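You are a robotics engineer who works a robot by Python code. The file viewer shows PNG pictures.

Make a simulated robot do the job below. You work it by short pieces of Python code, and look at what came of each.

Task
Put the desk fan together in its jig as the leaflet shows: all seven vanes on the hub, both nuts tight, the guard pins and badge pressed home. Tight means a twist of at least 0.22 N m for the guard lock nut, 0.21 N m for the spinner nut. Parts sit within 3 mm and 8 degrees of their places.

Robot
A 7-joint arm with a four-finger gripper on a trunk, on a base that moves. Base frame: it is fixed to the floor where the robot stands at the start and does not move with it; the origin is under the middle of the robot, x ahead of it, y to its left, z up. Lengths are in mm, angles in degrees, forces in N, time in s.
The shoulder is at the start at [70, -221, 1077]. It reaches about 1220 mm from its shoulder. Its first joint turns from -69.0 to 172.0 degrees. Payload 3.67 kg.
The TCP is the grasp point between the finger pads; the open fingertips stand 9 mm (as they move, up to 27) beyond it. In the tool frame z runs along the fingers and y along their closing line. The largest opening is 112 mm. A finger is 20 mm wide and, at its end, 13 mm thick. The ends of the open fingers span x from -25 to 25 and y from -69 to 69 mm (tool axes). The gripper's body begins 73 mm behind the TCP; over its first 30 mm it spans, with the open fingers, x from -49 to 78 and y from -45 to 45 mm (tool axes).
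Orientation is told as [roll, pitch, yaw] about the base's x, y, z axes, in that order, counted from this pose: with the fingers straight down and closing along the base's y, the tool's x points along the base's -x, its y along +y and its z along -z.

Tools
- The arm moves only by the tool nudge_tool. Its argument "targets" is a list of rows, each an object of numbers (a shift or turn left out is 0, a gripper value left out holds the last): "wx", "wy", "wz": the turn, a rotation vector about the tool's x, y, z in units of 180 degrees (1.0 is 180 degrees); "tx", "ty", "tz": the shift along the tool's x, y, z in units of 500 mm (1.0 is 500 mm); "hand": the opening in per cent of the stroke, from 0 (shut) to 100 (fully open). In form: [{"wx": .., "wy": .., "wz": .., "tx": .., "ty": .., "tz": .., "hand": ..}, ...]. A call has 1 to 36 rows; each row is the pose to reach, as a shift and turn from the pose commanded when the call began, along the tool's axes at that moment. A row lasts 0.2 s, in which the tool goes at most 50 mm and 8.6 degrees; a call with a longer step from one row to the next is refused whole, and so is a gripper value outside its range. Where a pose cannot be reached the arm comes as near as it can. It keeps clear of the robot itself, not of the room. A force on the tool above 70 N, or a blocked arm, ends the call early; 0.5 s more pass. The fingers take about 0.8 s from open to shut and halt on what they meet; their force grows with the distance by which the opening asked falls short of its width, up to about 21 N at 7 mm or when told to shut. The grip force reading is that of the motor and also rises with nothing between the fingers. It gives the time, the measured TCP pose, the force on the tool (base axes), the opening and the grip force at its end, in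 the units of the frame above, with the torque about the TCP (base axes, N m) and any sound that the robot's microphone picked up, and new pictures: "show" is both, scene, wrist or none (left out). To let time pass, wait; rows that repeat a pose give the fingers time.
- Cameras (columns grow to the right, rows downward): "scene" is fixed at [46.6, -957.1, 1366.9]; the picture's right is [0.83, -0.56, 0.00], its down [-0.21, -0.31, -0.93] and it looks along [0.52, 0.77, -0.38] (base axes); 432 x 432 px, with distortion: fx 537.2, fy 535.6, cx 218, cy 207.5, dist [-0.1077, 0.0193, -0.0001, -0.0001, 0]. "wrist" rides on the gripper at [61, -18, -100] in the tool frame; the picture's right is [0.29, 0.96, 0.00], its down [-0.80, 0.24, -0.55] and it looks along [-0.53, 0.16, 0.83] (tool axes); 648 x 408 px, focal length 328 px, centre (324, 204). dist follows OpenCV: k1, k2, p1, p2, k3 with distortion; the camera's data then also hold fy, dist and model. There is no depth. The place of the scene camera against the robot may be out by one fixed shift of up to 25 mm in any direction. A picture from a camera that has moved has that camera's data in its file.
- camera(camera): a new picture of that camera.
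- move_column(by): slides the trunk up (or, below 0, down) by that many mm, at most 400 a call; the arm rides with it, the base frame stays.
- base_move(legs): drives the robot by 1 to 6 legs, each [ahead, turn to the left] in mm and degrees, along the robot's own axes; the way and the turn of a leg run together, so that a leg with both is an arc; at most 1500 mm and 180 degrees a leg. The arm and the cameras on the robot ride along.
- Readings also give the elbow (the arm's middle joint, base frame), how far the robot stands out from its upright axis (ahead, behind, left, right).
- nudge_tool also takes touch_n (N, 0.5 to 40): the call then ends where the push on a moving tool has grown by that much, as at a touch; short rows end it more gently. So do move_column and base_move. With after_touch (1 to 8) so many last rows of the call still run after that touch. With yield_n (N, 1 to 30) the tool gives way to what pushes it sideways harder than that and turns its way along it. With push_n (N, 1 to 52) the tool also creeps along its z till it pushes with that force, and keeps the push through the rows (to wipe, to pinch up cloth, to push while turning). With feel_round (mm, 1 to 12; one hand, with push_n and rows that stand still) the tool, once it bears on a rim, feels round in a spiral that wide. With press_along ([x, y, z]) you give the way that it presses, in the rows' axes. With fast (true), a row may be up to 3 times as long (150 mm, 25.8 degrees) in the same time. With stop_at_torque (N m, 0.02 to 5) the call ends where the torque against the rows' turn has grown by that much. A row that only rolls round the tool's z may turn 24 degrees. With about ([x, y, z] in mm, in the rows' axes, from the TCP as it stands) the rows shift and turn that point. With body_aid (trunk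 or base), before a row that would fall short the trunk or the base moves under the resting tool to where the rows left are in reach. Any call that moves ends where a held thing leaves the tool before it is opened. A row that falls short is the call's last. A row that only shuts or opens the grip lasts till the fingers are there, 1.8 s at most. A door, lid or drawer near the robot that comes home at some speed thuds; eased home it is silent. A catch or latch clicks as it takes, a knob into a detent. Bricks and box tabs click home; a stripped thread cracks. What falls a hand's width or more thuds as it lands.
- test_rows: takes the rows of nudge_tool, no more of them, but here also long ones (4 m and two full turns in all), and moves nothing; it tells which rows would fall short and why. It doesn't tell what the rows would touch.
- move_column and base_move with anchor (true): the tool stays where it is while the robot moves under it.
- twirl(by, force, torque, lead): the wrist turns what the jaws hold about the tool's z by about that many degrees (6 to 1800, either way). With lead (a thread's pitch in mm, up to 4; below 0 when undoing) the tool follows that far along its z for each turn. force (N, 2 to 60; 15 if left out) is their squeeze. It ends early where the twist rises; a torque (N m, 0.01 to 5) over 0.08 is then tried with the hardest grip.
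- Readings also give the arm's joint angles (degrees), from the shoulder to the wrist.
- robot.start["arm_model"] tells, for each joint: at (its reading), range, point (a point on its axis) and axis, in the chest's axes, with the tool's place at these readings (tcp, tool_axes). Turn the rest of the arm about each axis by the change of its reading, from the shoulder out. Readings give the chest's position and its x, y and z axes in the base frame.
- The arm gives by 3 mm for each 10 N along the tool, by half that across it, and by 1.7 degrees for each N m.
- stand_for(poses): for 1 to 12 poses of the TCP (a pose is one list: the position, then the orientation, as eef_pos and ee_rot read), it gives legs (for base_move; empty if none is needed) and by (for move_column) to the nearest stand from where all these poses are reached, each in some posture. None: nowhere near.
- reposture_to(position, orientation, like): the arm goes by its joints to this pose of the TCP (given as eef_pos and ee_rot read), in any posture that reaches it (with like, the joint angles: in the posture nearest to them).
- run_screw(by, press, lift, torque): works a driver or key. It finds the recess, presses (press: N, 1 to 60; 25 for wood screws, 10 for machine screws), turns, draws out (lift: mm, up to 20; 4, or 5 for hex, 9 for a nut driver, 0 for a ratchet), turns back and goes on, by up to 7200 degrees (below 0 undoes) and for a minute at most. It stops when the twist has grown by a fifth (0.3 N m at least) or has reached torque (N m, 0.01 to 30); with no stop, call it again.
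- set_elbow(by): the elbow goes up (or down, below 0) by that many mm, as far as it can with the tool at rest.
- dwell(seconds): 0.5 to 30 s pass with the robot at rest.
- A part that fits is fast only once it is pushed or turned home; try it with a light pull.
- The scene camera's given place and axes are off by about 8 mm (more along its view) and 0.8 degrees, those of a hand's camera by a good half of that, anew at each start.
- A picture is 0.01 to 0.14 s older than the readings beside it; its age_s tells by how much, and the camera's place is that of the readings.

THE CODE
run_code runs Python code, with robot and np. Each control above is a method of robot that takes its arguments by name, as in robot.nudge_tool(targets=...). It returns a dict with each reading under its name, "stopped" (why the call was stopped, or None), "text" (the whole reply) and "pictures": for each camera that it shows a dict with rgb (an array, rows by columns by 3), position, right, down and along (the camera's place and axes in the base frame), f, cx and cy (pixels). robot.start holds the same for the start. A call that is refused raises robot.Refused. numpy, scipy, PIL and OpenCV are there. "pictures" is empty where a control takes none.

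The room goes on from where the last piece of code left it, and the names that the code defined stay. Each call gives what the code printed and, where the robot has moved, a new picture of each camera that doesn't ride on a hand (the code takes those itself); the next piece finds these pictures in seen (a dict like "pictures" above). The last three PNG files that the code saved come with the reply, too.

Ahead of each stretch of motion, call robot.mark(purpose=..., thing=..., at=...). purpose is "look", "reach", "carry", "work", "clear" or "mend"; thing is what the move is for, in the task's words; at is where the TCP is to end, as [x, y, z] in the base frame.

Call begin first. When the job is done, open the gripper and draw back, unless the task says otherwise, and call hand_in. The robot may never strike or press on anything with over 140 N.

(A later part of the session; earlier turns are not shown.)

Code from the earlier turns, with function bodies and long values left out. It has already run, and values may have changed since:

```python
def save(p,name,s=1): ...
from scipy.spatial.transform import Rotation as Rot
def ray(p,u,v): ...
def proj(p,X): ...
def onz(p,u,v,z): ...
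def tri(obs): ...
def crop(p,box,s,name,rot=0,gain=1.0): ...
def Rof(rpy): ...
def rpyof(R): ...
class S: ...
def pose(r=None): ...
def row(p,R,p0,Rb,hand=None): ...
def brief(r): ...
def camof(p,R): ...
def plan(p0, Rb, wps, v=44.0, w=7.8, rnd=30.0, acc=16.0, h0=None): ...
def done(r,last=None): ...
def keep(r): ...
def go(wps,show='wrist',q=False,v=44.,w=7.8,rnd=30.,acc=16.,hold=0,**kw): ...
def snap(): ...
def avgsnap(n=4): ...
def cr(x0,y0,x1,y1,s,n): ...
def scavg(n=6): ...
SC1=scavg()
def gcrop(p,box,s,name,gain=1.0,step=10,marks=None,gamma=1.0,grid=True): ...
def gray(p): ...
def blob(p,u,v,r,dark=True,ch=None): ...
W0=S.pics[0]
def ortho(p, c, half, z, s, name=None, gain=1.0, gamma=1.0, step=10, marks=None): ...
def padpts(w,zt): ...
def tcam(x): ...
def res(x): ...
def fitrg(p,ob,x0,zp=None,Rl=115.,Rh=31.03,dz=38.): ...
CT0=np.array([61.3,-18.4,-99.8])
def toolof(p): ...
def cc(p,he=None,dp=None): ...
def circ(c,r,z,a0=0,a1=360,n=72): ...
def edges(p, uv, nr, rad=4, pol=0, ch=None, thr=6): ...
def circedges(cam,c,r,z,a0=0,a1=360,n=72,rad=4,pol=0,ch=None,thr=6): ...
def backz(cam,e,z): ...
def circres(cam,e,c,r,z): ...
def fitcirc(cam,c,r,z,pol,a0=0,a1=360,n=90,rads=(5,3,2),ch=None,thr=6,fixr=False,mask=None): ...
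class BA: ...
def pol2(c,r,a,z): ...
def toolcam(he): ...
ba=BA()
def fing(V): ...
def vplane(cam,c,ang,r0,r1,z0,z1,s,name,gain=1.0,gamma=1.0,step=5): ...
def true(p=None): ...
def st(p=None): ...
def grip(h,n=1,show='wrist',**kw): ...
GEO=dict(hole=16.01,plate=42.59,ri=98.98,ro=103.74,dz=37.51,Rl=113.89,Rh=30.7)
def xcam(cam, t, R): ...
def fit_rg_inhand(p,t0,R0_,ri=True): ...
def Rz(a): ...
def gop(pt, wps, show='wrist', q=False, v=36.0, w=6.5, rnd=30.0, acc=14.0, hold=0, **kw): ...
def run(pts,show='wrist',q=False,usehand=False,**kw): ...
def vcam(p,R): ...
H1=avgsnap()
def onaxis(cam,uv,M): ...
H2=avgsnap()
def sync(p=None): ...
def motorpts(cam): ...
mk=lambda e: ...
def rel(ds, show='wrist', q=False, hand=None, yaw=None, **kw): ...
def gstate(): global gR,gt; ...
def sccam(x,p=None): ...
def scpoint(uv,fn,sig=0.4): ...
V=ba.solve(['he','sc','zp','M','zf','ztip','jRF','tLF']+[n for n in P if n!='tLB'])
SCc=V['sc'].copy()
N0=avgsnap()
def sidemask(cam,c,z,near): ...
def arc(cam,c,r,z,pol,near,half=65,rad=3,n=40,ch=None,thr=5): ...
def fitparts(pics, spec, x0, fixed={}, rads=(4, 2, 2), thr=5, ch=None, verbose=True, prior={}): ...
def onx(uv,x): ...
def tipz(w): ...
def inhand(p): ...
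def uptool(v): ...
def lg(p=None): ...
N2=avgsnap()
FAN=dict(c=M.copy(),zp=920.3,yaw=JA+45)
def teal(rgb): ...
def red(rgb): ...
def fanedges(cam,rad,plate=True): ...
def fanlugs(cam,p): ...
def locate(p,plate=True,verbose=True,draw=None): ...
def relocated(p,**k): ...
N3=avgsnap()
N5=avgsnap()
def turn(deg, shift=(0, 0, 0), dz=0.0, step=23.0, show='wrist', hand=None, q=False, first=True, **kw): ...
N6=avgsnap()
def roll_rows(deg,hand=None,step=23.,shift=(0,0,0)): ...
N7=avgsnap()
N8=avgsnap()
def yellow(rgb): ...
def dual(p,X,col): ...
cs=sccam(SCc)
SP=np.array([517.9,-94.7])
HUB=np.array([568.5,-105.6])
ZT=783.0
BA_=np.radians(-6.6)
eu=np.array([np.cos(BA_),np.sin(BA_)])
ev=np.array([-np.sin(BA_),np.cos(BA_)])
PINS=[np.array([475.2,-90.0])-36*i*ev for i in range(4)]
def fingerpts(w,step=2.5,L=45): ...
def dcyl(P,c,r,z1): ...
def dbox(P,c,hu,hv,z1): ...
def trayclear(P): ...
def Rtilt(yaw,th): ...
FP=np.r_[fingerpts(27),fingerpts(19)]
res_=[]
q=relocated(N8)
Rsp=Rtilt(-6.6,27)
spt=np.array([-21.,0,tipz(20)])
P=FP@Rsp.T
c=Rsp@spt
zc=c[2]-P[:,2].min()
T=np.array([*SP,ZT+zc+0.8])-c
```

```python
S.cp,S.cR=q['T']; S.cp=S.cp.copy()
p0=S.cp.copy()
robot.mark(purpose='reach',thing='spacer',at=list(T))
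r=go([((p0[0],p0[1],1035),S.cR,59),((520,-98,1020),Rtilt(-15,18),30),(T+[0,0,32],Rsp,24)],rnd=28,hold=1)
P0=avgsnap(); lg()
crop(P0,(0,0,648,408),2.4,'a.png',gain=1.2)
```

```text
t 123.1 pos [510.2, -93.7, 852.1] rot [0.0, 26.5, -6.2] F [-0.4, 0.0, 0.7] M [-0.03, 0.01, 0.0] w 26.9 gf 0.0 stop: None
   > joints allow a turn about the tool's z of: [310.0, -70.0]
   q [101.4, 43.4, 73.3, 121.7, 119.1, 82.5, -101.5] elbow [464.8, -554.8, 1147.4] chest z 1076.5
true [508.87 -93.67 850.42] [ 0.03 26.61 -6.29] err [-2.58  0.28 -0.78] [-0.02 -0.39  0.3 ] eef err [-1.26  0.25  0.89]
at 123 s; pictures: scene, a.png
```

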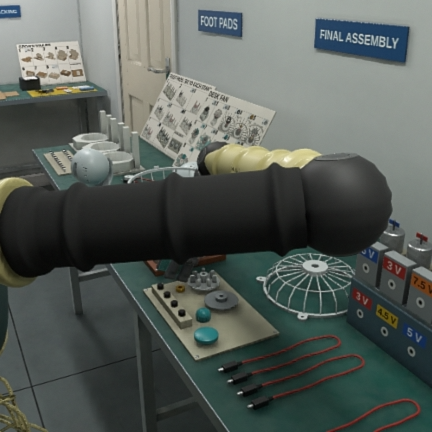

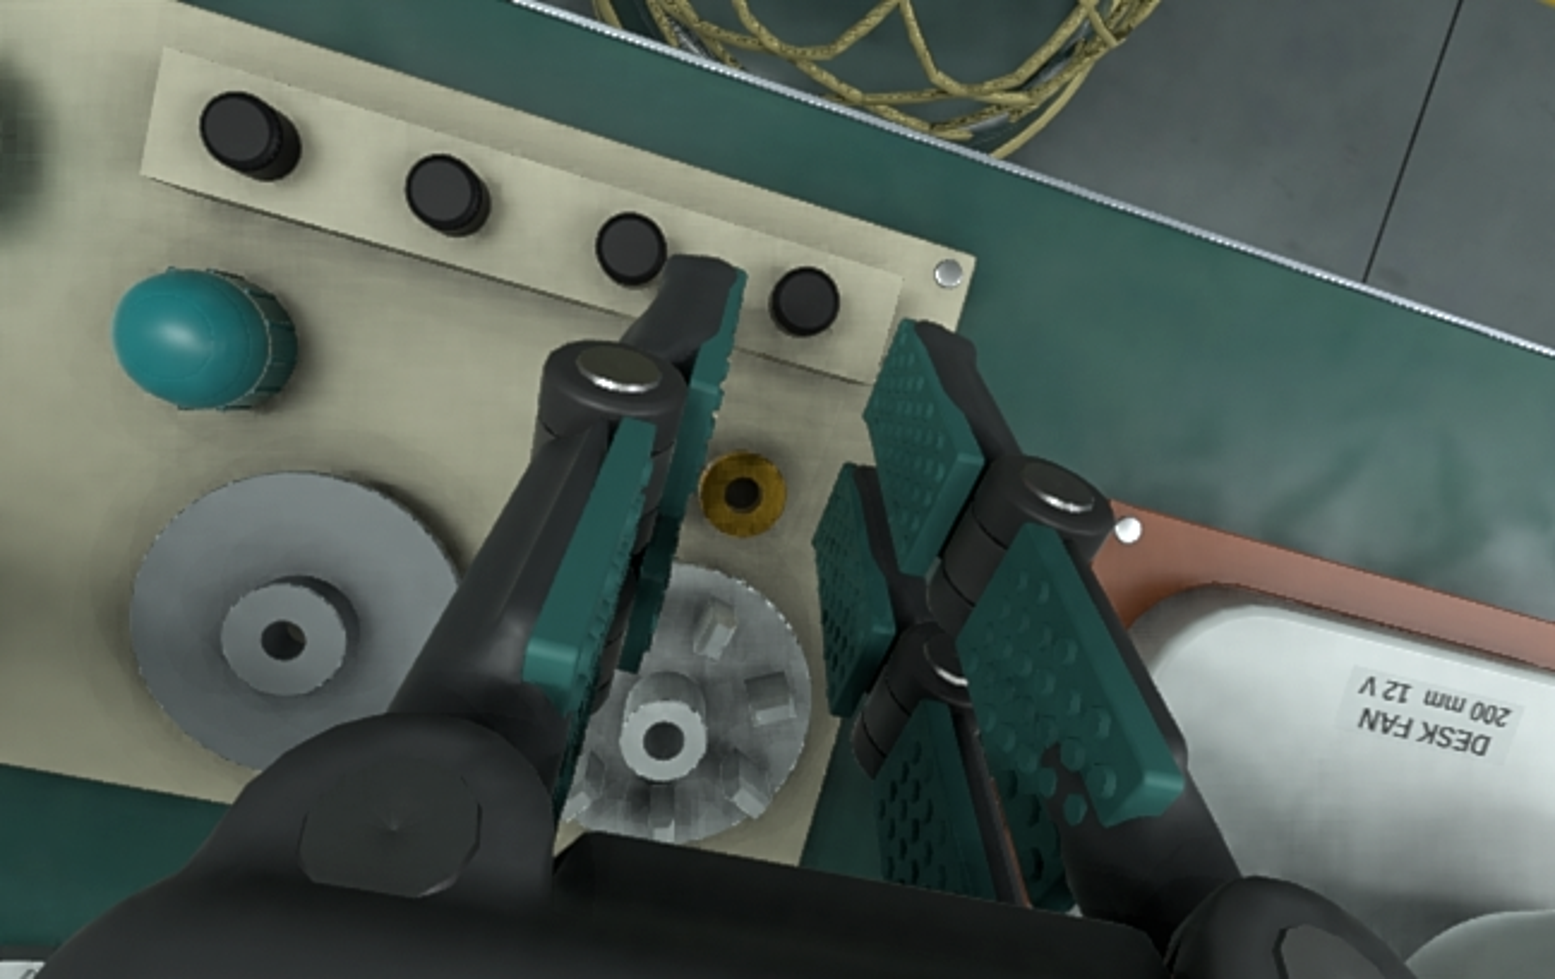

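```python
_toolof_cam=toolof
def toolof(p):
    t,R=_toolof_cam(p)
    Rm=Rot.from_matrix(np.array([R,p['tR']])).mean().as_matrix()
    return 0.8*p['tp']+0.2*(t+R@(CT0-np.array([61.8,-18.6,-100.1]))),Rm
for p in S.pics: p.pop('T',None)
ba.pri=[(n,v,(np.array([.5,.5,.5,.06,.06,.06]) if (n[0]=='d' and n[1:].isdigit()) else sg)) for n,v,sg in ba.pri]
BA.cam.__defaults__=((.5,.5,.5,.06,.06,.06),)
# mounted guard in N2,N3,N6,N7 (before tightening)
ba.var('fan',[604.15,72.13,922.6,FAN['yaw']+1])
FAN['yaw']+=1
for p in (N2,N3,N5,N6,N7):
    t,R,Es,Ls=locate(p,verbose=False)
    for e,k,z,pol in Es:
        ba.circle(p,e,lambda V,k=k:(V['fan'][:2],V[k],V['fan'][2]+(0 if k=='plate' else V['dz'])),pol,sig=0.25)
    for i,uv,_ in Ls: ba.point(p,uv,lambda V,i=i:pol2(V['fan'],V['Rl'],V['fan'][3]+90*i,V['fan'][2]+V['dz']),0.25)
FAN['yaw']-=1
def ctr(p,X,r,pol,ch=None,rads=(3,2),fixr=False,**k):
    cam=cc(p); c,r_,e,rms,n=fitcirc(cam,X,r,X[2],pol,n=48,rads=rads,ch=ch,fixr=fixr,**k); return proj(cam,[*c,X[2]])[0],c,r_,rms,len(e)
for nm,r_,pol,ch in (('spacer',4.3,1,P0['rgb'][...,0].astype(float)),('cap',4.3,1,None),('hub',4.3,1,None)):
    o=ctr(P0,V[nm],r_,pol,ch,rads=(5,3,2),thr=3); print(nm,o); ba.point(P0,o[0],lambda V,nm=nm:V[nm],0.3)
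for nm,p,u,v in (('tLF',P0,947/2.4,273/2.4),('jRF',P0,1127/2.4,530/2.4),('tRB',N0,817/2.4,555/2.4),('tRF',N0,190/2.4,220/2.4)):
    o=ctr(p,V[nm],3.2,0,rads=(4,2),thr=3); print(nm,o,u,v); ba.point(p,(u-.3,v-.3),lambda V,nm=nm:V[nm],0.5)
V=ba.solve(['he','sc','zp','M','zf','ztip','fan','Rl','ri','ro','dz','plate','jRF','tLF','spacer','cap','hub','tRB','tRF','d%d'%P0['i']])
```

```text
spacer (array([309.28, 206.05]), array([517.32, -93.74]), np.float64(4.220908494544892), 0.18555466634117793, 46)
cap (array([117.6 , 266.54]), array([ 558.87, -184.8 ]), np.float64(4.244314780533352), 0.04807611617936511, 48)
hub (array([276.15, 308.4 ]), array([ 568.32, -104.69]), np.float64(4.249429310808696), 0.04552441811680429, 48)
tLF (array([394.72, 112.94]), array([458.26, -52.35]), np.float64(3.1617619996197908), 0.30329346775653365, 45) 394.58333333333337 113.75
jRF (array([469.89, 220.48]), array([512.76,   1.81]), np.float64(3.056865751236461), 0.20371397971375715, 45) 469.58333333333337 220.83333333333334
tRB (array([340.82, 231.44]), array([ 589.39, -318.43]), np.float64(3.314268373900837), 0.22763305298345032, 31) 340.4166666666667 231.25
tRF (array([78.14, 91.85]), array([ 431.64, -300.15]), np.float64(3.259110339044164), 0.2887024585358268, 42) 79.16666666666667 91.66666666666667
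he [ 4.82 -1.25 -0.53  0.53  0.26  0.2 ] +- [0.26 0.19 0.74 0.03 0.03 0.08]
sc [ 1.89 19.43 -0.23 -0.3   0.18  0.23] +- [2.4  3.67 4.08 0.2  0.15 0.12]
zp 781.64 +- 0.94
M [603.92  72.74] +- [0.37 0.29]
zf 918.37 +- 0.88
ztip 987.8 +- 0.86
fan [603.62  72.28 922.46 128.34] +- [0.27 0.27 0.82 0.09]
Rl 114.78 +- 0.32
ri 99.8 +- 0.28
ro 104.44 +- 0.29
dz 37.88 +- 0.11
plate 42.86 +- 0.12
jRF [512.45   0.69 792.64] +- [0.45 0.48 1.06]
tLF [458.6  -52.8  784.12] +- [0.45 0.43 1.11]
spacer [517.25 -93.88 791.96] +- [0.36 0.36 1.  ]
cap [ 558.87 -184.61  802.95] +- [0.43 0.53 1.03]
hub [ 568.   -104.73  813.21] +- [0.4  0.37 0.97]
tRB [ 587.85 -317.35  784.97] +- [0.56 0.76 1.11]
tRF [ 431.71 -299.07  785.11] +- [0.61 0.72 1.13]
d45 [ 0.21  0.14 -0.07 -0.   -0.    0.02] +- [0.37 0.36 0.43 0.06 0.06 0.06]
cost 445.5 n 1731
at 123 s; pictures: none, as the robot has not moved
```

```python
S.he=V['he'].copy(); SCc=V['sc'].copy()
for k in GEO: GEO[k]=V[k]
FAN=dict(c=V['fan'][:2].copy(),zp=V['fan'][2],yaw=V['fan'][3]-1.0)
AX=FAN['c']+[-.1,0]
tc=toolcam(S.he)
def onx(uv,x):
    o,d=ray(tc,*uv); return o+d*(x-o[0])/d[0]
print(onx((271.8,103.5),25),onx((412.5,145.5),25),onx((368,235.5),-25))
SP=V['spacer'][:2].copy(); ZT=784.3
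t,R=true(P0); print(t,rpyof(R), 'spacer in tool',R.T@(V['spacer']-t))
S.cp,S.cR=0.5*(t+S.cp),Rot.from_matrix(np.array([R,S.cR])).mean().as_matrix()
tgt=np.array([*SP,ZT+zc+3.5])
r=gop(spt,[(tgt+[0,0,14],Rsp),(tgt,Rsp)],v=12,acc=6,rnd=6,hold=1)
P1=avgsnap(); lg()
t,R=true(P1); print('pad pt',t+R@spt)
print(ctr(P1,V['spacer'],4.25,1,P1['rgb'][...,0].astype(float),rads=(5,3,2),thr=2))
gcrop(P1,(200,90,450,320),5,'a.png',1.3,gamma=0.7,marks=[(proj(tc,padpts(26.9,27)),'red'),(proj(cc(P1),circ(SP,10,792,n=24)),'yellow')])
```

```text
[ 25.   -28.97  24.6 ] [25.   29.15 23.93] [-25.    29.17  25.45]
[510.   -93.66 851.67] [ 0.01 26.55 -6.24] spacer in tool [-33.16   0.56  50.17]
t 124.4 pos [510.3, -93.0, 821.9] rot [-0.2, 27.0, -6.7] F [-0.2, 0.6, 0.5] M [-0.01, -0.04, 0.01] w 26.9 gf 0.0 stop: None
   > joints allow a turn about the tool's z of: [310.0, -70.0]
   q [99.5, 42.9, 71.8, 121.0, 117.2, 80.9, -101.8] elbow [470.7, -550.9, 1134.0] chest z 1076.5
true [510.3  -92.81 821.94] [-0.19 27.06 -6.69] err [-0.51  0.33 -1.27] [-0.16  0.08 -0.  ] eef err [-0.51  0.13 -1.31]
pad pt [516.7  -93.65 788.41]
(array([314.74, 213.82]), array([516.41, -93.14]), np.float64(4.256279519926217), 0.22409428301134557, 45)
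at 124 s; pictures: scene, a.png
```

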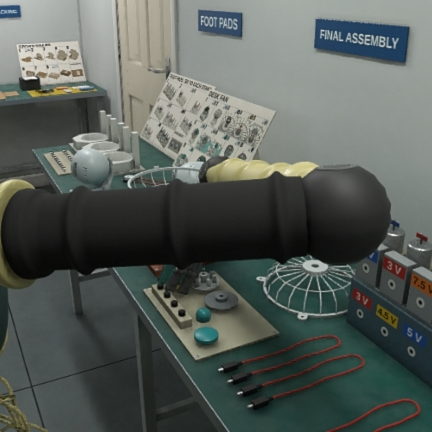

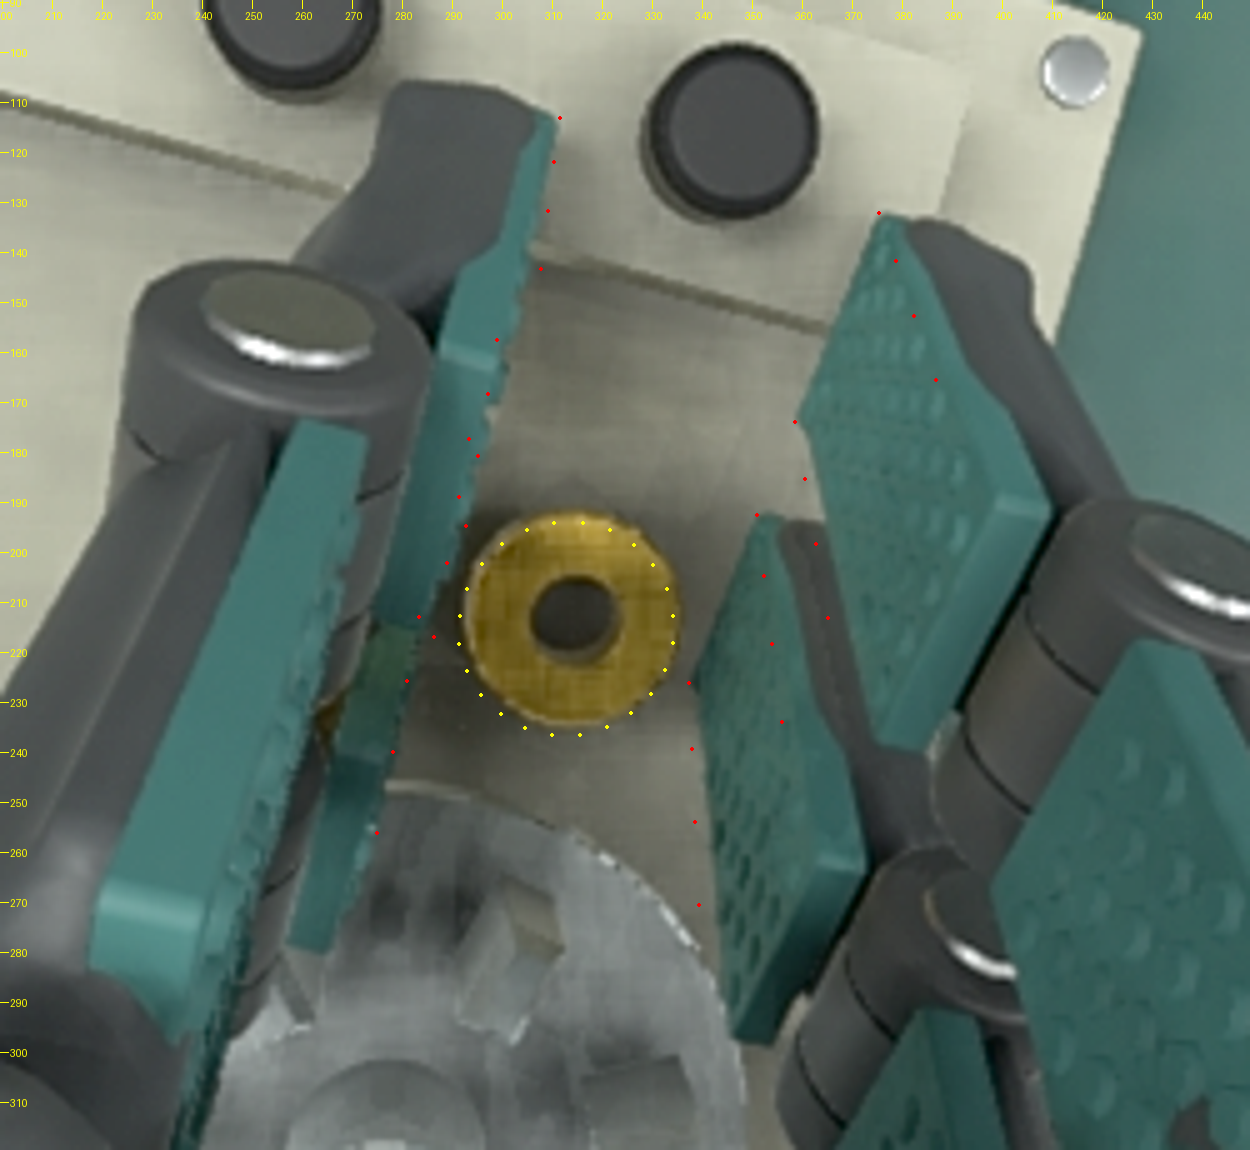

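```python
r=rel([(0,.2,-1),(0,.3,-2),(0,.3,-3),(0,.3,-3.6)],touch_n=2,show='none')
r=grip(0,1); P2=avgsnap(); lg()
t,R=true(P2); print('pad pt',t+R@spt)
gcrop(P2,(200,90,450,320),5,'a.png',1.3,gamma=0.7)
```

```text
t 125.6 pos [511.4, -92.7, 822.4] rot [-0.1, 27.2, -6.7] F [-1.0, -0.2, 0.5] M [0.04, 0.01, 0.01] w 26.9 gf 0.4 stop: stopped in row 4: the force on the tool changed by as much as was asked; the commanded pose now lies on the row's line, as far along as the tool got
   > joints allow a turn about the tool's z of: [310.0, -70.0]
   > stopped in row 4: the force on the tool changed by as much as was asked; the commanded pose now lies on the row's line, as far along as the tool got
   q [99.5, 42.9, 71.8, 120.9, 117.2, 80.9, -102.0] elbow [473.6, -548.9, 1132.0] chest z 1076.5
t 126.1 pos [511.7, -93.2, 822.3] rot [-0.1, 27.2, -6.7] F [0.4, -0.6, 0.7] M [0.03, 0.03, 0.01] w 19.5 gf 21.2 stop: None
   > mean force: [0.01, 0.18, 0.68]
   > joints allow a turn about the tool's z of: [310.0, -70.0]
   q [99.5, 42.9, 71.8, 120.9, 117.2, 80.9, -102.0] elbow [473.6, -548.9, 1132.0] chest z 1076.5
true [511.64 -93.23 822.  ] [-0.1  27.19 -6.68] err [ 0.24 -0.53 -0.4 ] [ 0.   -0.01  0.02] eef err [ 0.3 -0.5 -0.1]
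pad pt [517.97 -94.02 788.45]
at 126 s; pictures: scene, a.png
```

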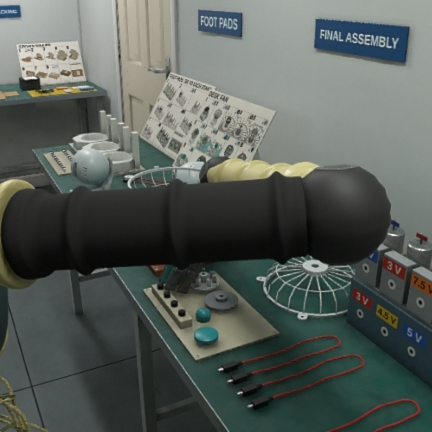

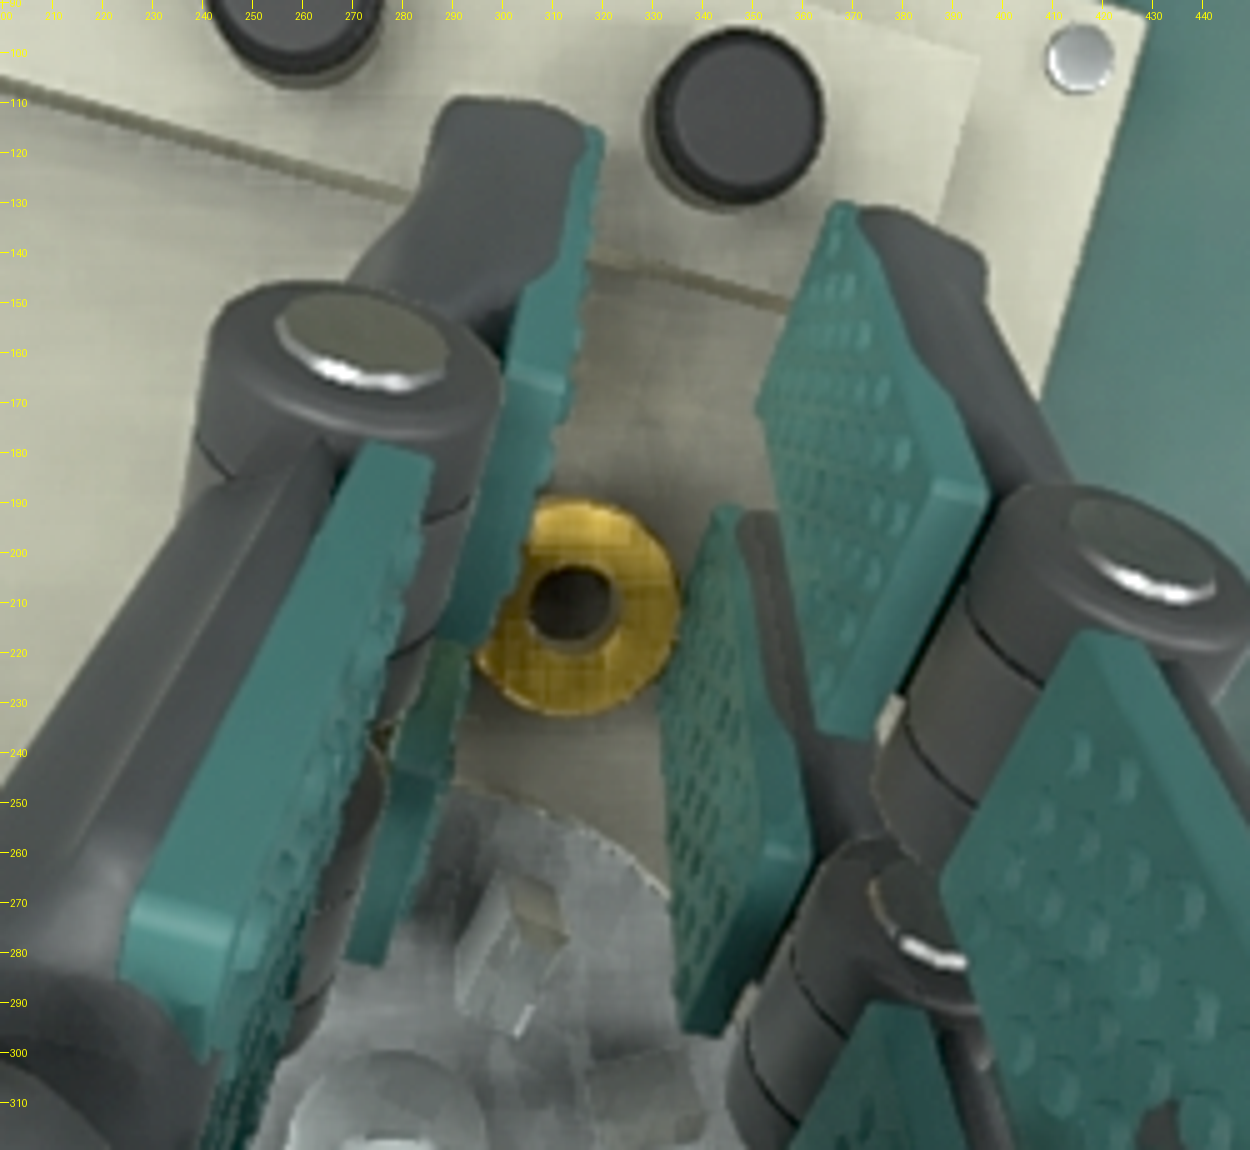

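```python
def redch(rgb): return rgb[...,0]
def spacer_in(p,z,c0):
    d,Es=fitparts([p],[('ri','z',1,None,0),('ro','z',-1,None,0)],dict(cx=c0[0],cy=c0[1]),dict(z=z,ri=4.25,ro=9.9),ch=redch,rads=(4,2,2),thr=2)
    return np.array([d['cx'],d['cy'],z]),Es
X,_=spacer_in(P2,792.5,SP); t,R=true(P2); sp_t=R.T@(X-t); sp_n=R.T@[0,0,1]; print(X,sp_t)
S.cp,S.cR=t+[0,0,-0.5],Rsp
robot.mark(purpose='carry',thing='spacer',at=list(np.array([*AX,948])-Rsp@sp_t))
r=gop(sp_t,[((SP[0],SP[1]-3,960),Rsp),((535,-60,1008),Rsp),((*AX,1012),Rsp),((*AX,1003),Rsp)],v=40,rnd=22,hold=1)
P3=avgsnap(); lg()
q=relocated(P3); t,R=q['T']; print('spacer',t+R@sp_t,rpyof(R))
X,Es=spacer_in(q,(t+R@sp_t)[2],t+R@sp_t)
gcrop(P3,(200,90,450,320),5,'a.png',1.3,gamma=0.7,marks=[(proj(cc(q),circ(AX,3.9,987.8,n=16)),'yellow')]+[(e,'red') for _,_,_,_,e in Es])
crop(P3,(0,0,648,408),2,'b.png',gain=1.2)
```

```text
{'z': 792.5, 'ri': 4.25, 'ro': 9.9, 'cx': 516.63, 'cy': -93.96} inl 0.78 104
[516.63 -93.96 792.5 ] [-17.96  -0.1   23.94]
t 129.2 pos [596.1, 74.6, 1034.4] rot [-0.1, 26.9, -6.6] F [0.0, -0.1, 0.3] M [-0.04, -0.01, -0.02] w 19.5 gf 20.8 stop: None
   > joints allow a turn about the tool's z of: [290.0, -90.0]
   q [110.3, 22.7, 82.0, 99.1, 135.1, 91.6, -99.1] elbow [536.9, -389.8, 1244.8] chest z 1076.5
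true [ 595.93   74.71 1034.27] [-0.06 27.02 -6.62] err [-2.5   1.74  1.78] [-0.05  0.02  0.  ] eef err [-2.33  1.63  1.92]
locate [ 0.9   0.49 -0.63  0.05 -0.    0.  ] inl 255 257 lugs [] []
spacer [ 601.91   74.52 1004.15] [-0.01 27.02 -6.6 ]
{'z': 1004.15, 'ri': 4.25, 'ro': 9.9, 'cx': 601.95, 'cy': 74.6} inl 0.75 83
at 129 s; pictures: scene, a.png, b.png
```

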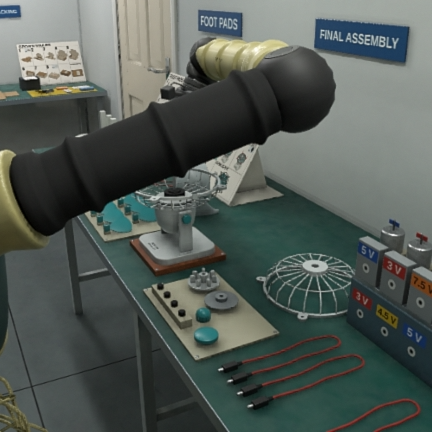

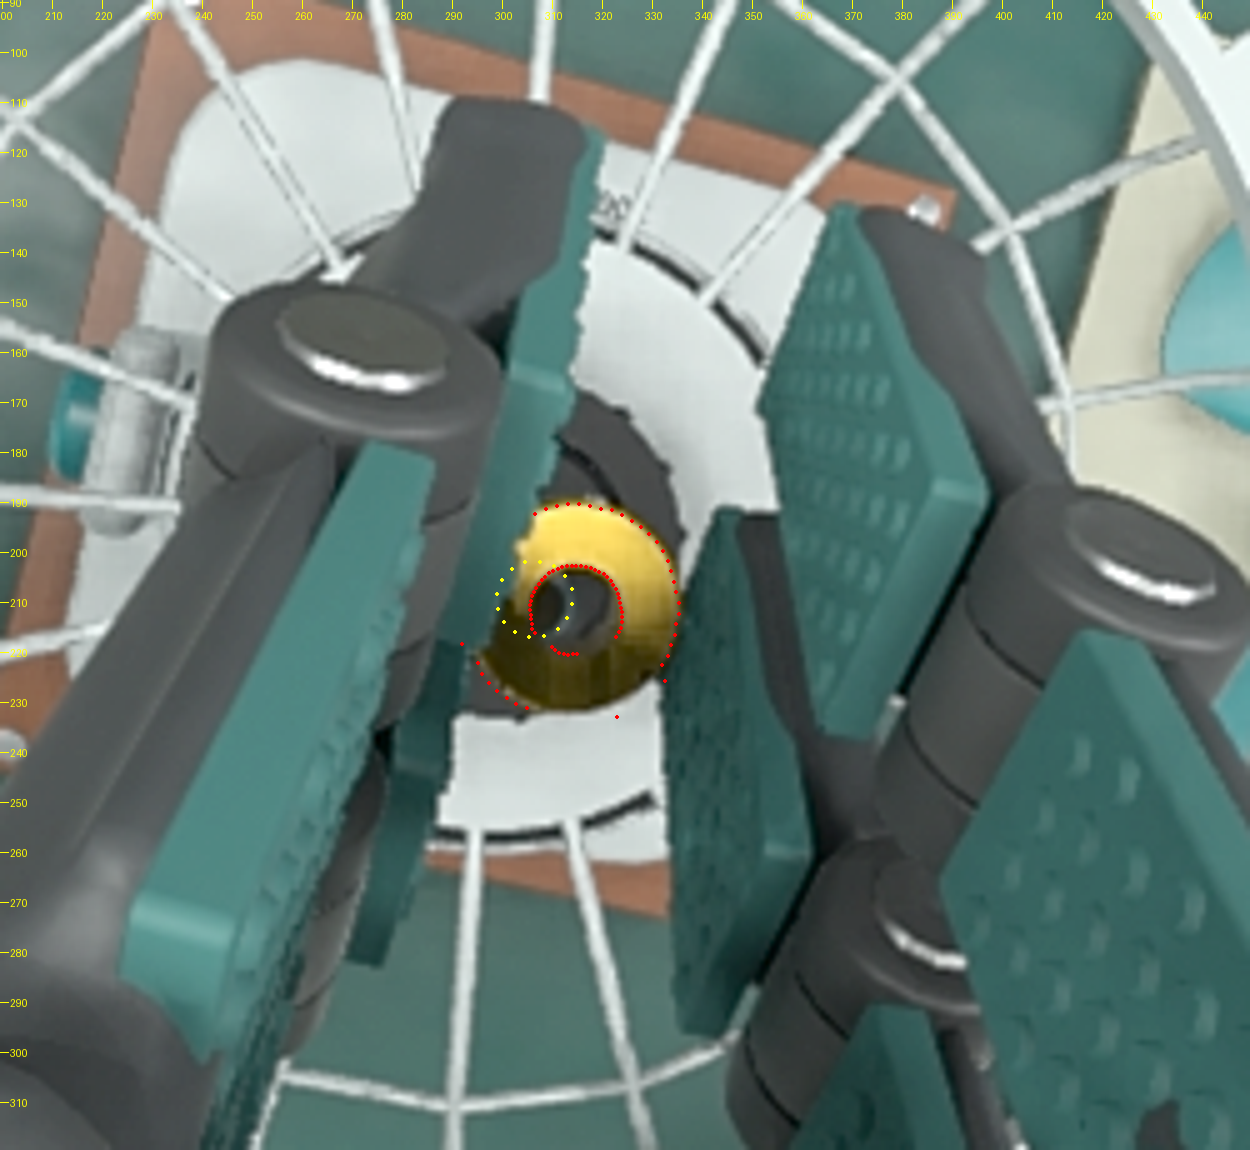

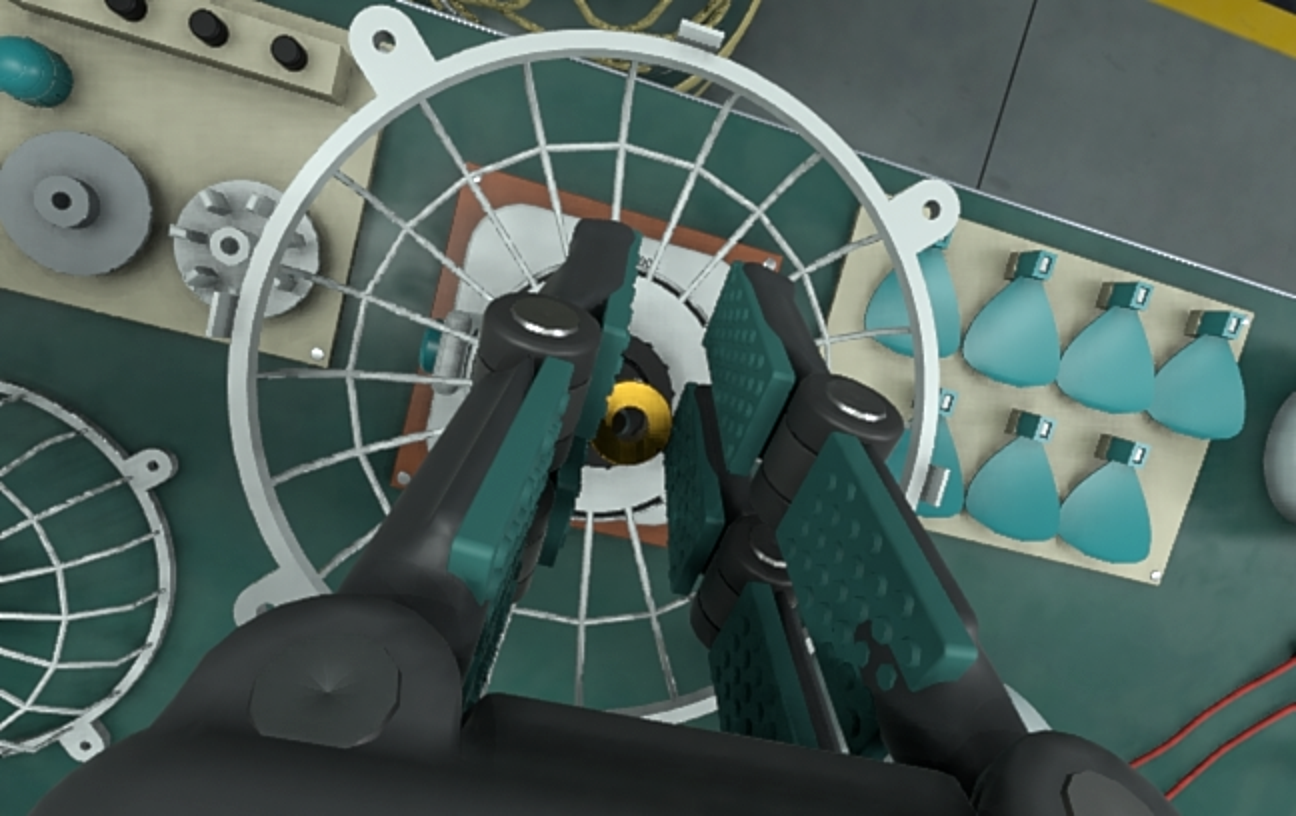

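```python
cam=cc(q); zl=FAN['zp']+GEO['dz']
for uv in ((384/2,41/2),(932/2,209/2)):
    X=onz(cam,*uv,zl); c,r_,e,rms,n=fitcirc(cam,X,2.7,zl,1,n=24,rads=(2.5,1.5),ch=P3['rgb'][...,0].astype(float)); dd=c-FAN['c']; print(c,r_,rms,np.hypot(*dd),np.degrees(np.arctan2(dd[1],dd[0]))%90,FAN['yaw']%90)
r=rel([(.8,-1.2,-1.5),(1.6,-2.3,-3.5),(1.6,-2.3,-5.5),(1.6,-2.3,-5.5)])
def spstate():
    p=avgsnap(); lg(); q=relocated(p); t,R=q['T']; print('spacer',t+R@sp_t,rpyof(R),'axis',AX)
    X,Es=spacer_in(q,(t+R@sp_t)[2],t+R@sp_t)
    gcrop(p,(270,170,360,250),12,'a.png',1.3,gamma=0.6,marks=[(proj(cc(q),circ(AX,3.9,985.3,n=16)),'yellow'),(proj(cc(q),circ(AX,3,987.8,n=16)),'red')]); return p,X
P4,X=spstate()
```

```text
[514.63  -0.22] 2.822420754648606 0.12072298457892308 114.78419754255341 39.172304140149635 37.33994120684568
[531.18 161.19] 2.8245867912909612 0.09949187564605158 114.68072483017069 39.17496613662445 37.33994120684568
t 130.0 pos [599.2, 71.7, 1026.8] rot [0.0, 27.1, -6.6] F [0.2, 0.5, 0.1] M [0.0, 0.0, 0.04] w 19.5 gf 20.9 stop: None
   > joints allow a turn about the tool's z of: [300.0, -90.0]
   q [109.8, 23.0, 81.7, 99.1, 134.6, 91.5, -99.5] elbow [534.4, -391.0, 1237.1] chest z 1076.5
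true [ 598.95   71.86 1026.96] [-0.08 27.13 -6.66] err [-1.08  1.19 -0.03] [-0.05  0.14 -0.02] eef err [-0.83  1.03 -0.18]
locate [ 0.47  0.16 -0.15  0.04 -0.01  0.  ] inl 253 256 lugs [] []
spacer [604.44  71.33 997.31] [-0.03 27.13 -6.64] axis [603.52  72.28]
{'z': 997.31, 'ri': 4.25, 'ro': 9.9, 'cx': 604.39, 'cy': 71.36} inl 0.7 81
at 130 s; pictures: scene, a.png
```

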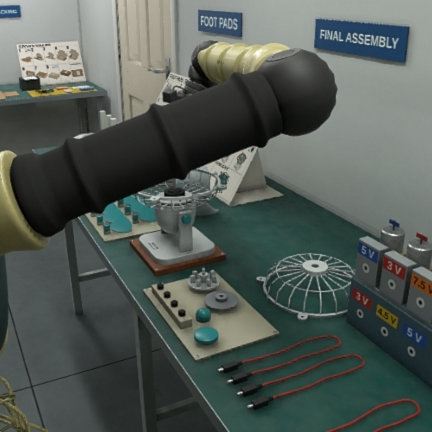

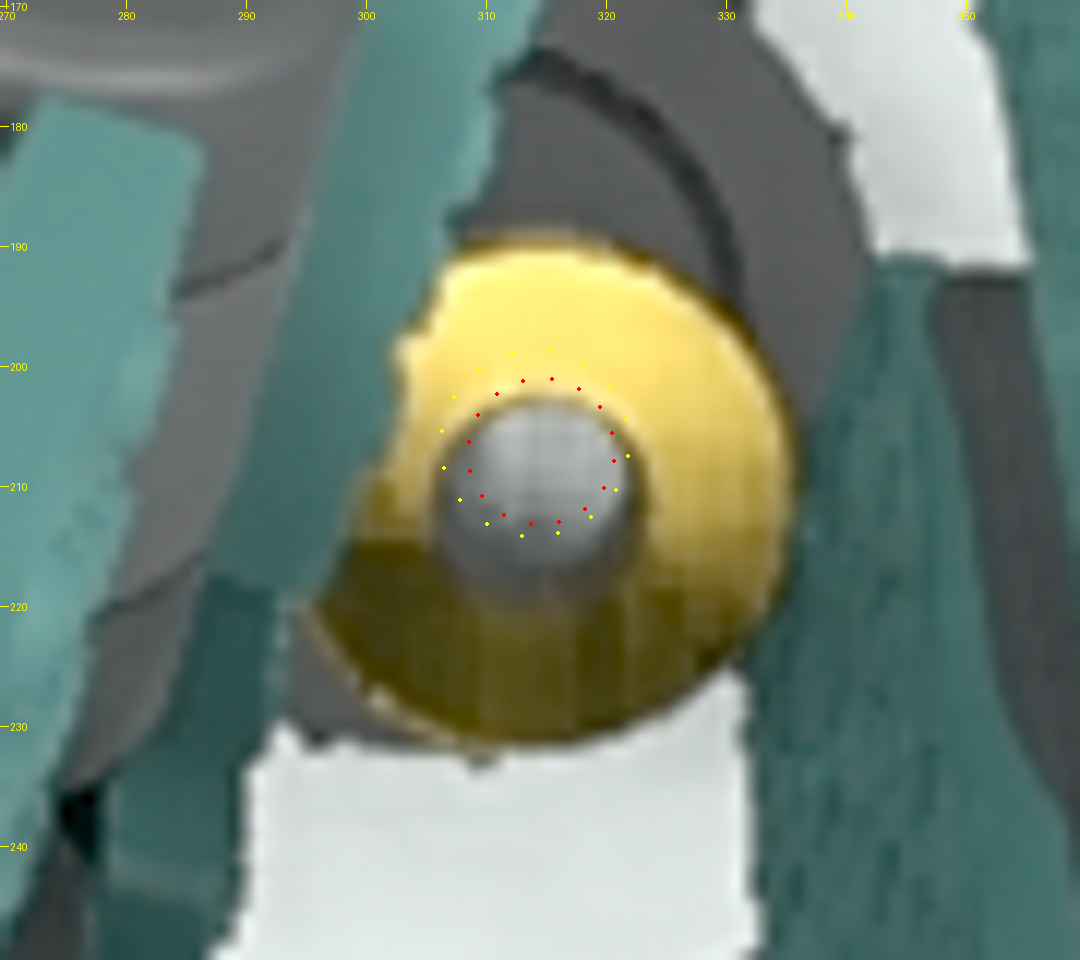

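```python
FAN['yaw']=129.17
r=rel([(-.4,.6,-1),(-.5,.7,-2.5),(-.5,.7,-4),(-.5,.7,-6),(-.5,.7,-9),(-.5,.7,-12),(-.5,.7,-15)],touch_n=3)
P5,X=spstate()
```

```text
t 131.3 pos [599.6, 72.7, 1024.7] rot [0.1, 27.1, -6.5] F [-0.3, 1.4, -0.2] M [0.05, -0.02, 0.04] w 19.5 gf 20.6 stop: stopped in row 4: the force on the tool changed by as much as was asked; the commanded pose now lies on the row's line, as far along as the tool got
   > joints allow a turn about the tool's z of: [300.0, -90.0]
   > stopped in row 4: the force on the tool changed by as much as was asked; the commanded pose now lies on the row's line, as far along as the tool got
   q [109.7, 23.0, 81.7, 99.2, 134.5, 91.3, -99.6] elbow [538.2, -389.2, 1238.9] chest z 1076.5
true [ 599.24   72.99 1024.4 ] [ 0.03 27.15 -6.57] err [-0.36  0.29 -0.3 ] [-0.06  0.05 -0.03] eef err [0. 0. 0.]
locate [ 0.28 -0.52 -0.02  0.04 -0.01  0.02] inl 250 256 lugs [(0, np.float64(2.7))] [-0.05 -0.02]
spacer [604.54  71.82 994.89] [ 0.08 27.14 -6.53] axis [603.52  72.28]
{'z': 994.89, 'ri': 4.25, 'ro': 9.9, 'cx': 604.47, 'cy': 71.83} inl 0.76 86
at 131 s; pictures: scene, a.png
```

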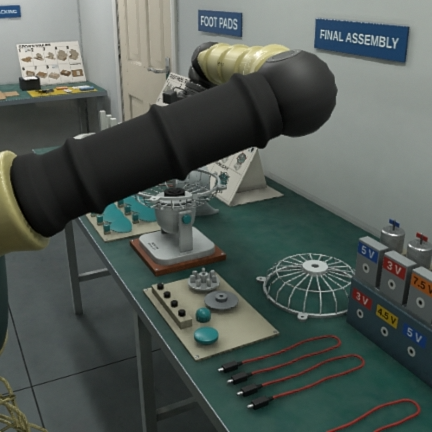

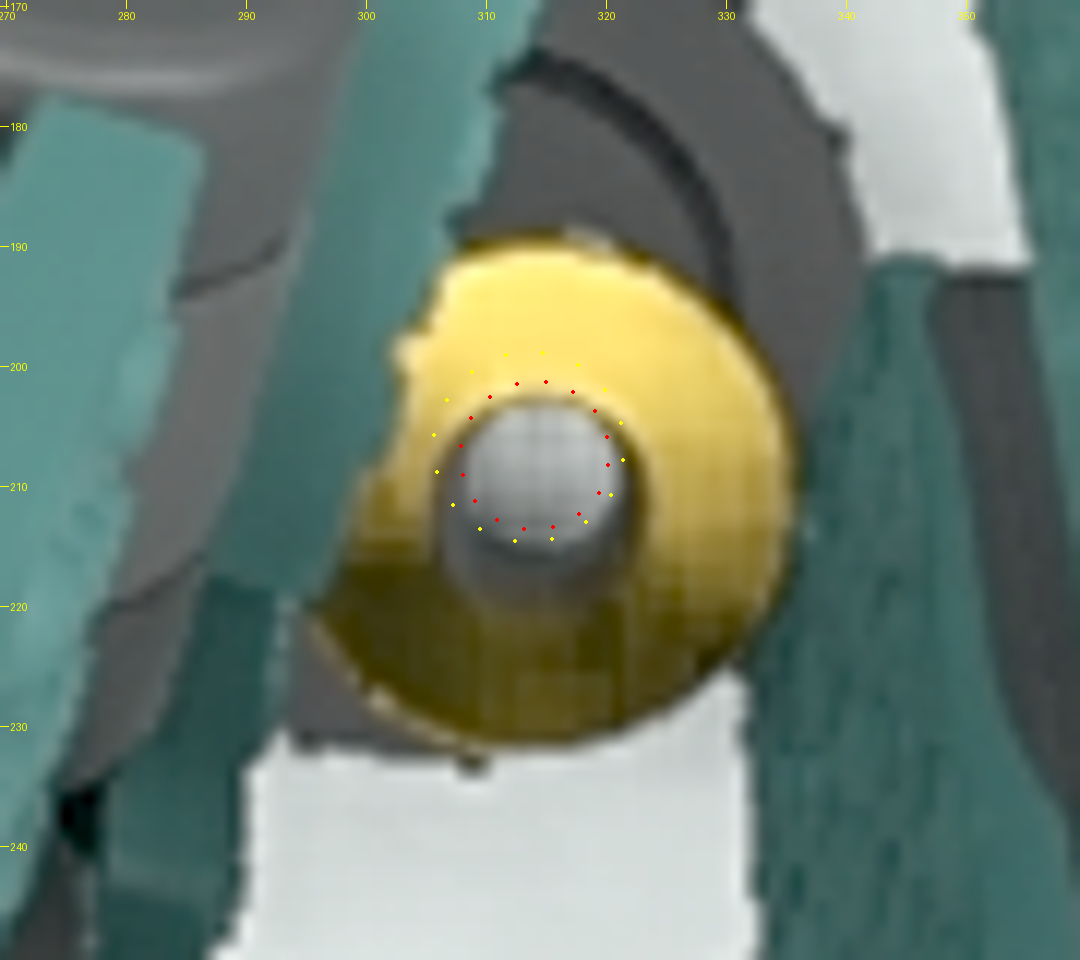

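```python
AX=np.array([603.9,72.75])
r=rel([(-.4,.7,0),(-.5,.9,-1),(-.5,.9,-2.5),(-.5,.9,-4.5),(-.5,.9,-7),(-.5,.9,-10),(-.5,.9,-14)],touch_n=6)
P6,X=spstate()
```

```text
t 133.1 pos [599.1, 73.1, 1011.9] rot [0.1, 27.1, -6.5] F [-0.1, 1.0, 0.0] M [0.07, 0.02, 0.04] w 19.5 gf 20.8 stop: None
   > joints allow a turn about the tool's z of: [300.0, -90.0]
   q [108.9, 23.0, 81.2, 99.6, 133.7, 90.5, -99.7] elbow [537.6, -390.3, 1231.7] chest z 1076.5
true [ 598.86   73.06 1011.8 ] [ 0.01 27.13 -6.52] err [-0.24 -0.54  1.1 ] [-0.07  0.04  0.02] eef err [ 0.  -0.5  1.2]
locate [ 0.56 -0.46 -0.34  0.04 -0.   -0.02] inl 223 226 lugs [(0, np.float64(2.8))] [-0.04  0.06]
spacer [604.45  71.96 981.96] [ 0.06 27.13 -6.51] axis [603.9   72.75]
{'z': 981.96, 'ri': 4.25, 'ro': 9.9, 'cx': 604.57, 'cy': 71.94} inl 0.82 78
at 133 s; pictures: scene, a.png
```

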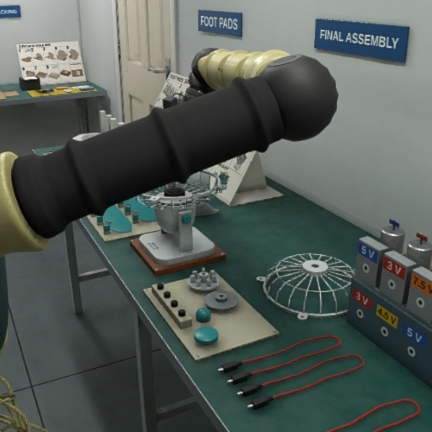

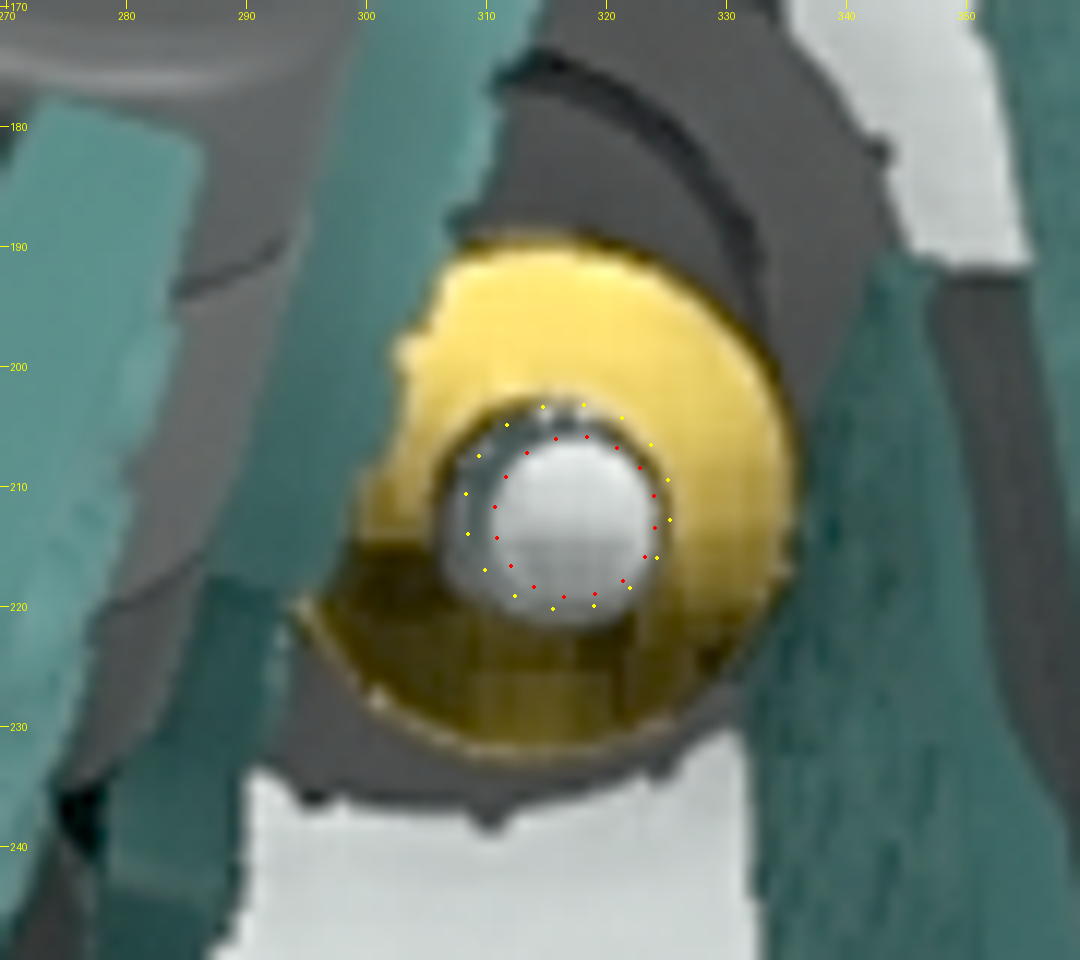

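```python
r=rel([(0,.3,-4),(0,.3,-9),(0,.3,-14),(0,.3,-19),(0,.3,-24),(0,.3,-28),(0,.3,-31),(0,.3,-33),(0,.3,-35),(0,.3,-37)],touch_n=4)
P7,X=spstate()
```

```text
t 136.0 pos [599.2, 72.7, 976.5] rot [-0.1, 27.0, -6.6] F [-0.8, 1.1, 0.9] M [0.02, -0.02, 0.0] w 18.9 gf 20.7 stop: stopped in row 10: the force on the tool changed by as much as was asked; the commanded pose now lies on the row's line, as far along as the tool got
   > joints allow a turn about the tool's z of: [300.0, -80.0]
   > stopped in row 10: the force on the tool changed by as much as was asked; the commanded pose now lies on the row's line, as far along as the tool got
   q [107.0, 23.0, 79.8, 100.4, 131.5, 88.5, -100.0] elbow [542.6, -389.9, 1214.4] chest z 1076.5
true [599.04  72.88 976.46] [-0.08 27.07 -6.59] err [-0.16  0.18 -0.04] [0.03 0.07 0.  ] eef err [0. 0. 0.]
locate [ 0.96  0.16 -0.24  0.02 -0.01 -0.  ] inl 194 199 lugs [(0, np.float64(2.8))] [-0.16  0.06]
spacer [605.05  72.34 946.74] [-0.06 27.06 -6.58] axis [603.9   72.75]
{'z': 946.74, 'ri': 4.25, 'ro': 9.9, 'cx': 604.54, 'cy': 72.4} inl 0.62 74
at 136 s; pictures: scene, a.png
```

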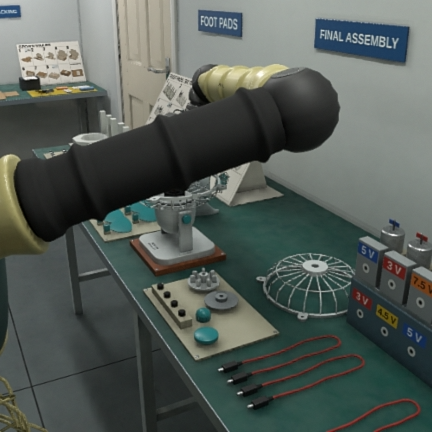

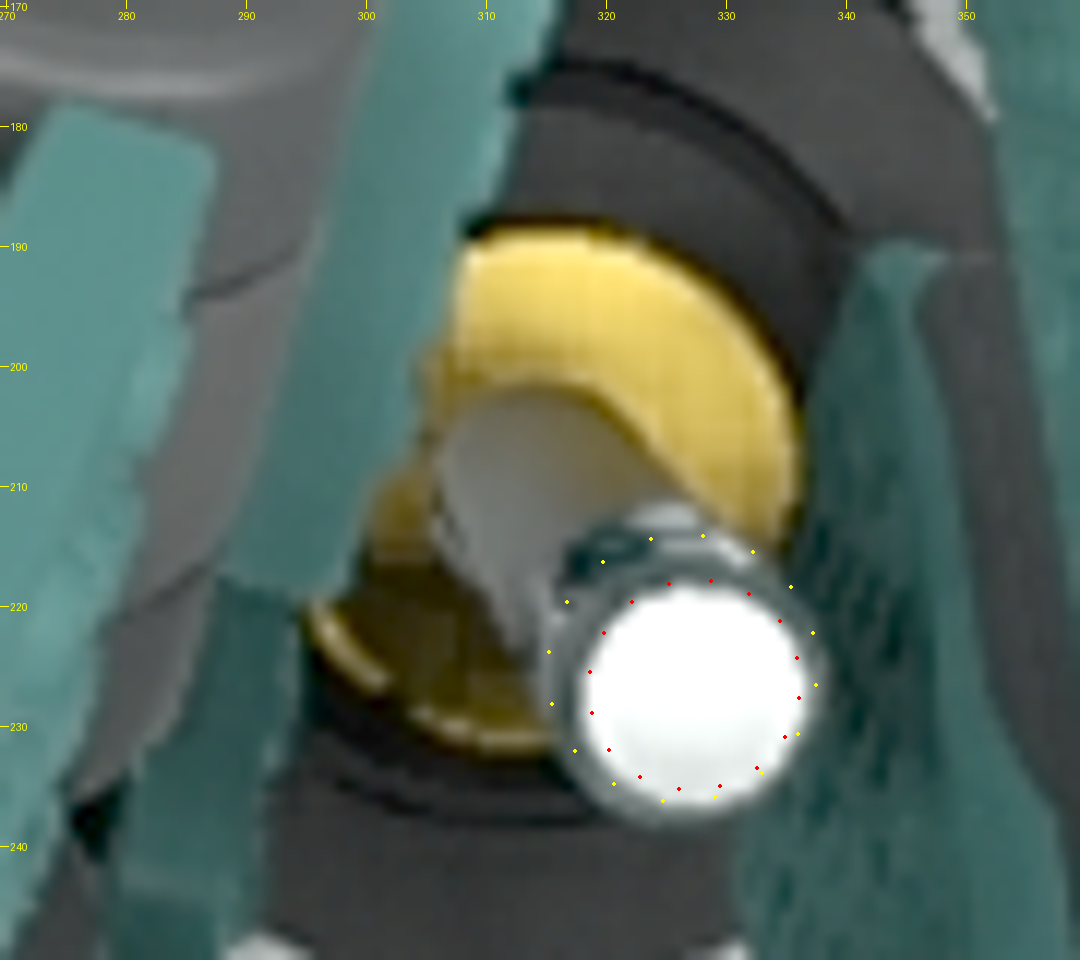

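```python
gcrop(P3,(410,100,640,300),6.5,'a.png',1.1,gamma=0.9)
gcrop(SC1,(75,185,165,245),16,'b.png',1.1,gamma=0.9)
gcrop(N6,(235,230,385,345),10,'c.png',1.1,gamma=0.9)
```

```text
at 136 s; pictures: a.png, b.png, c.png
```

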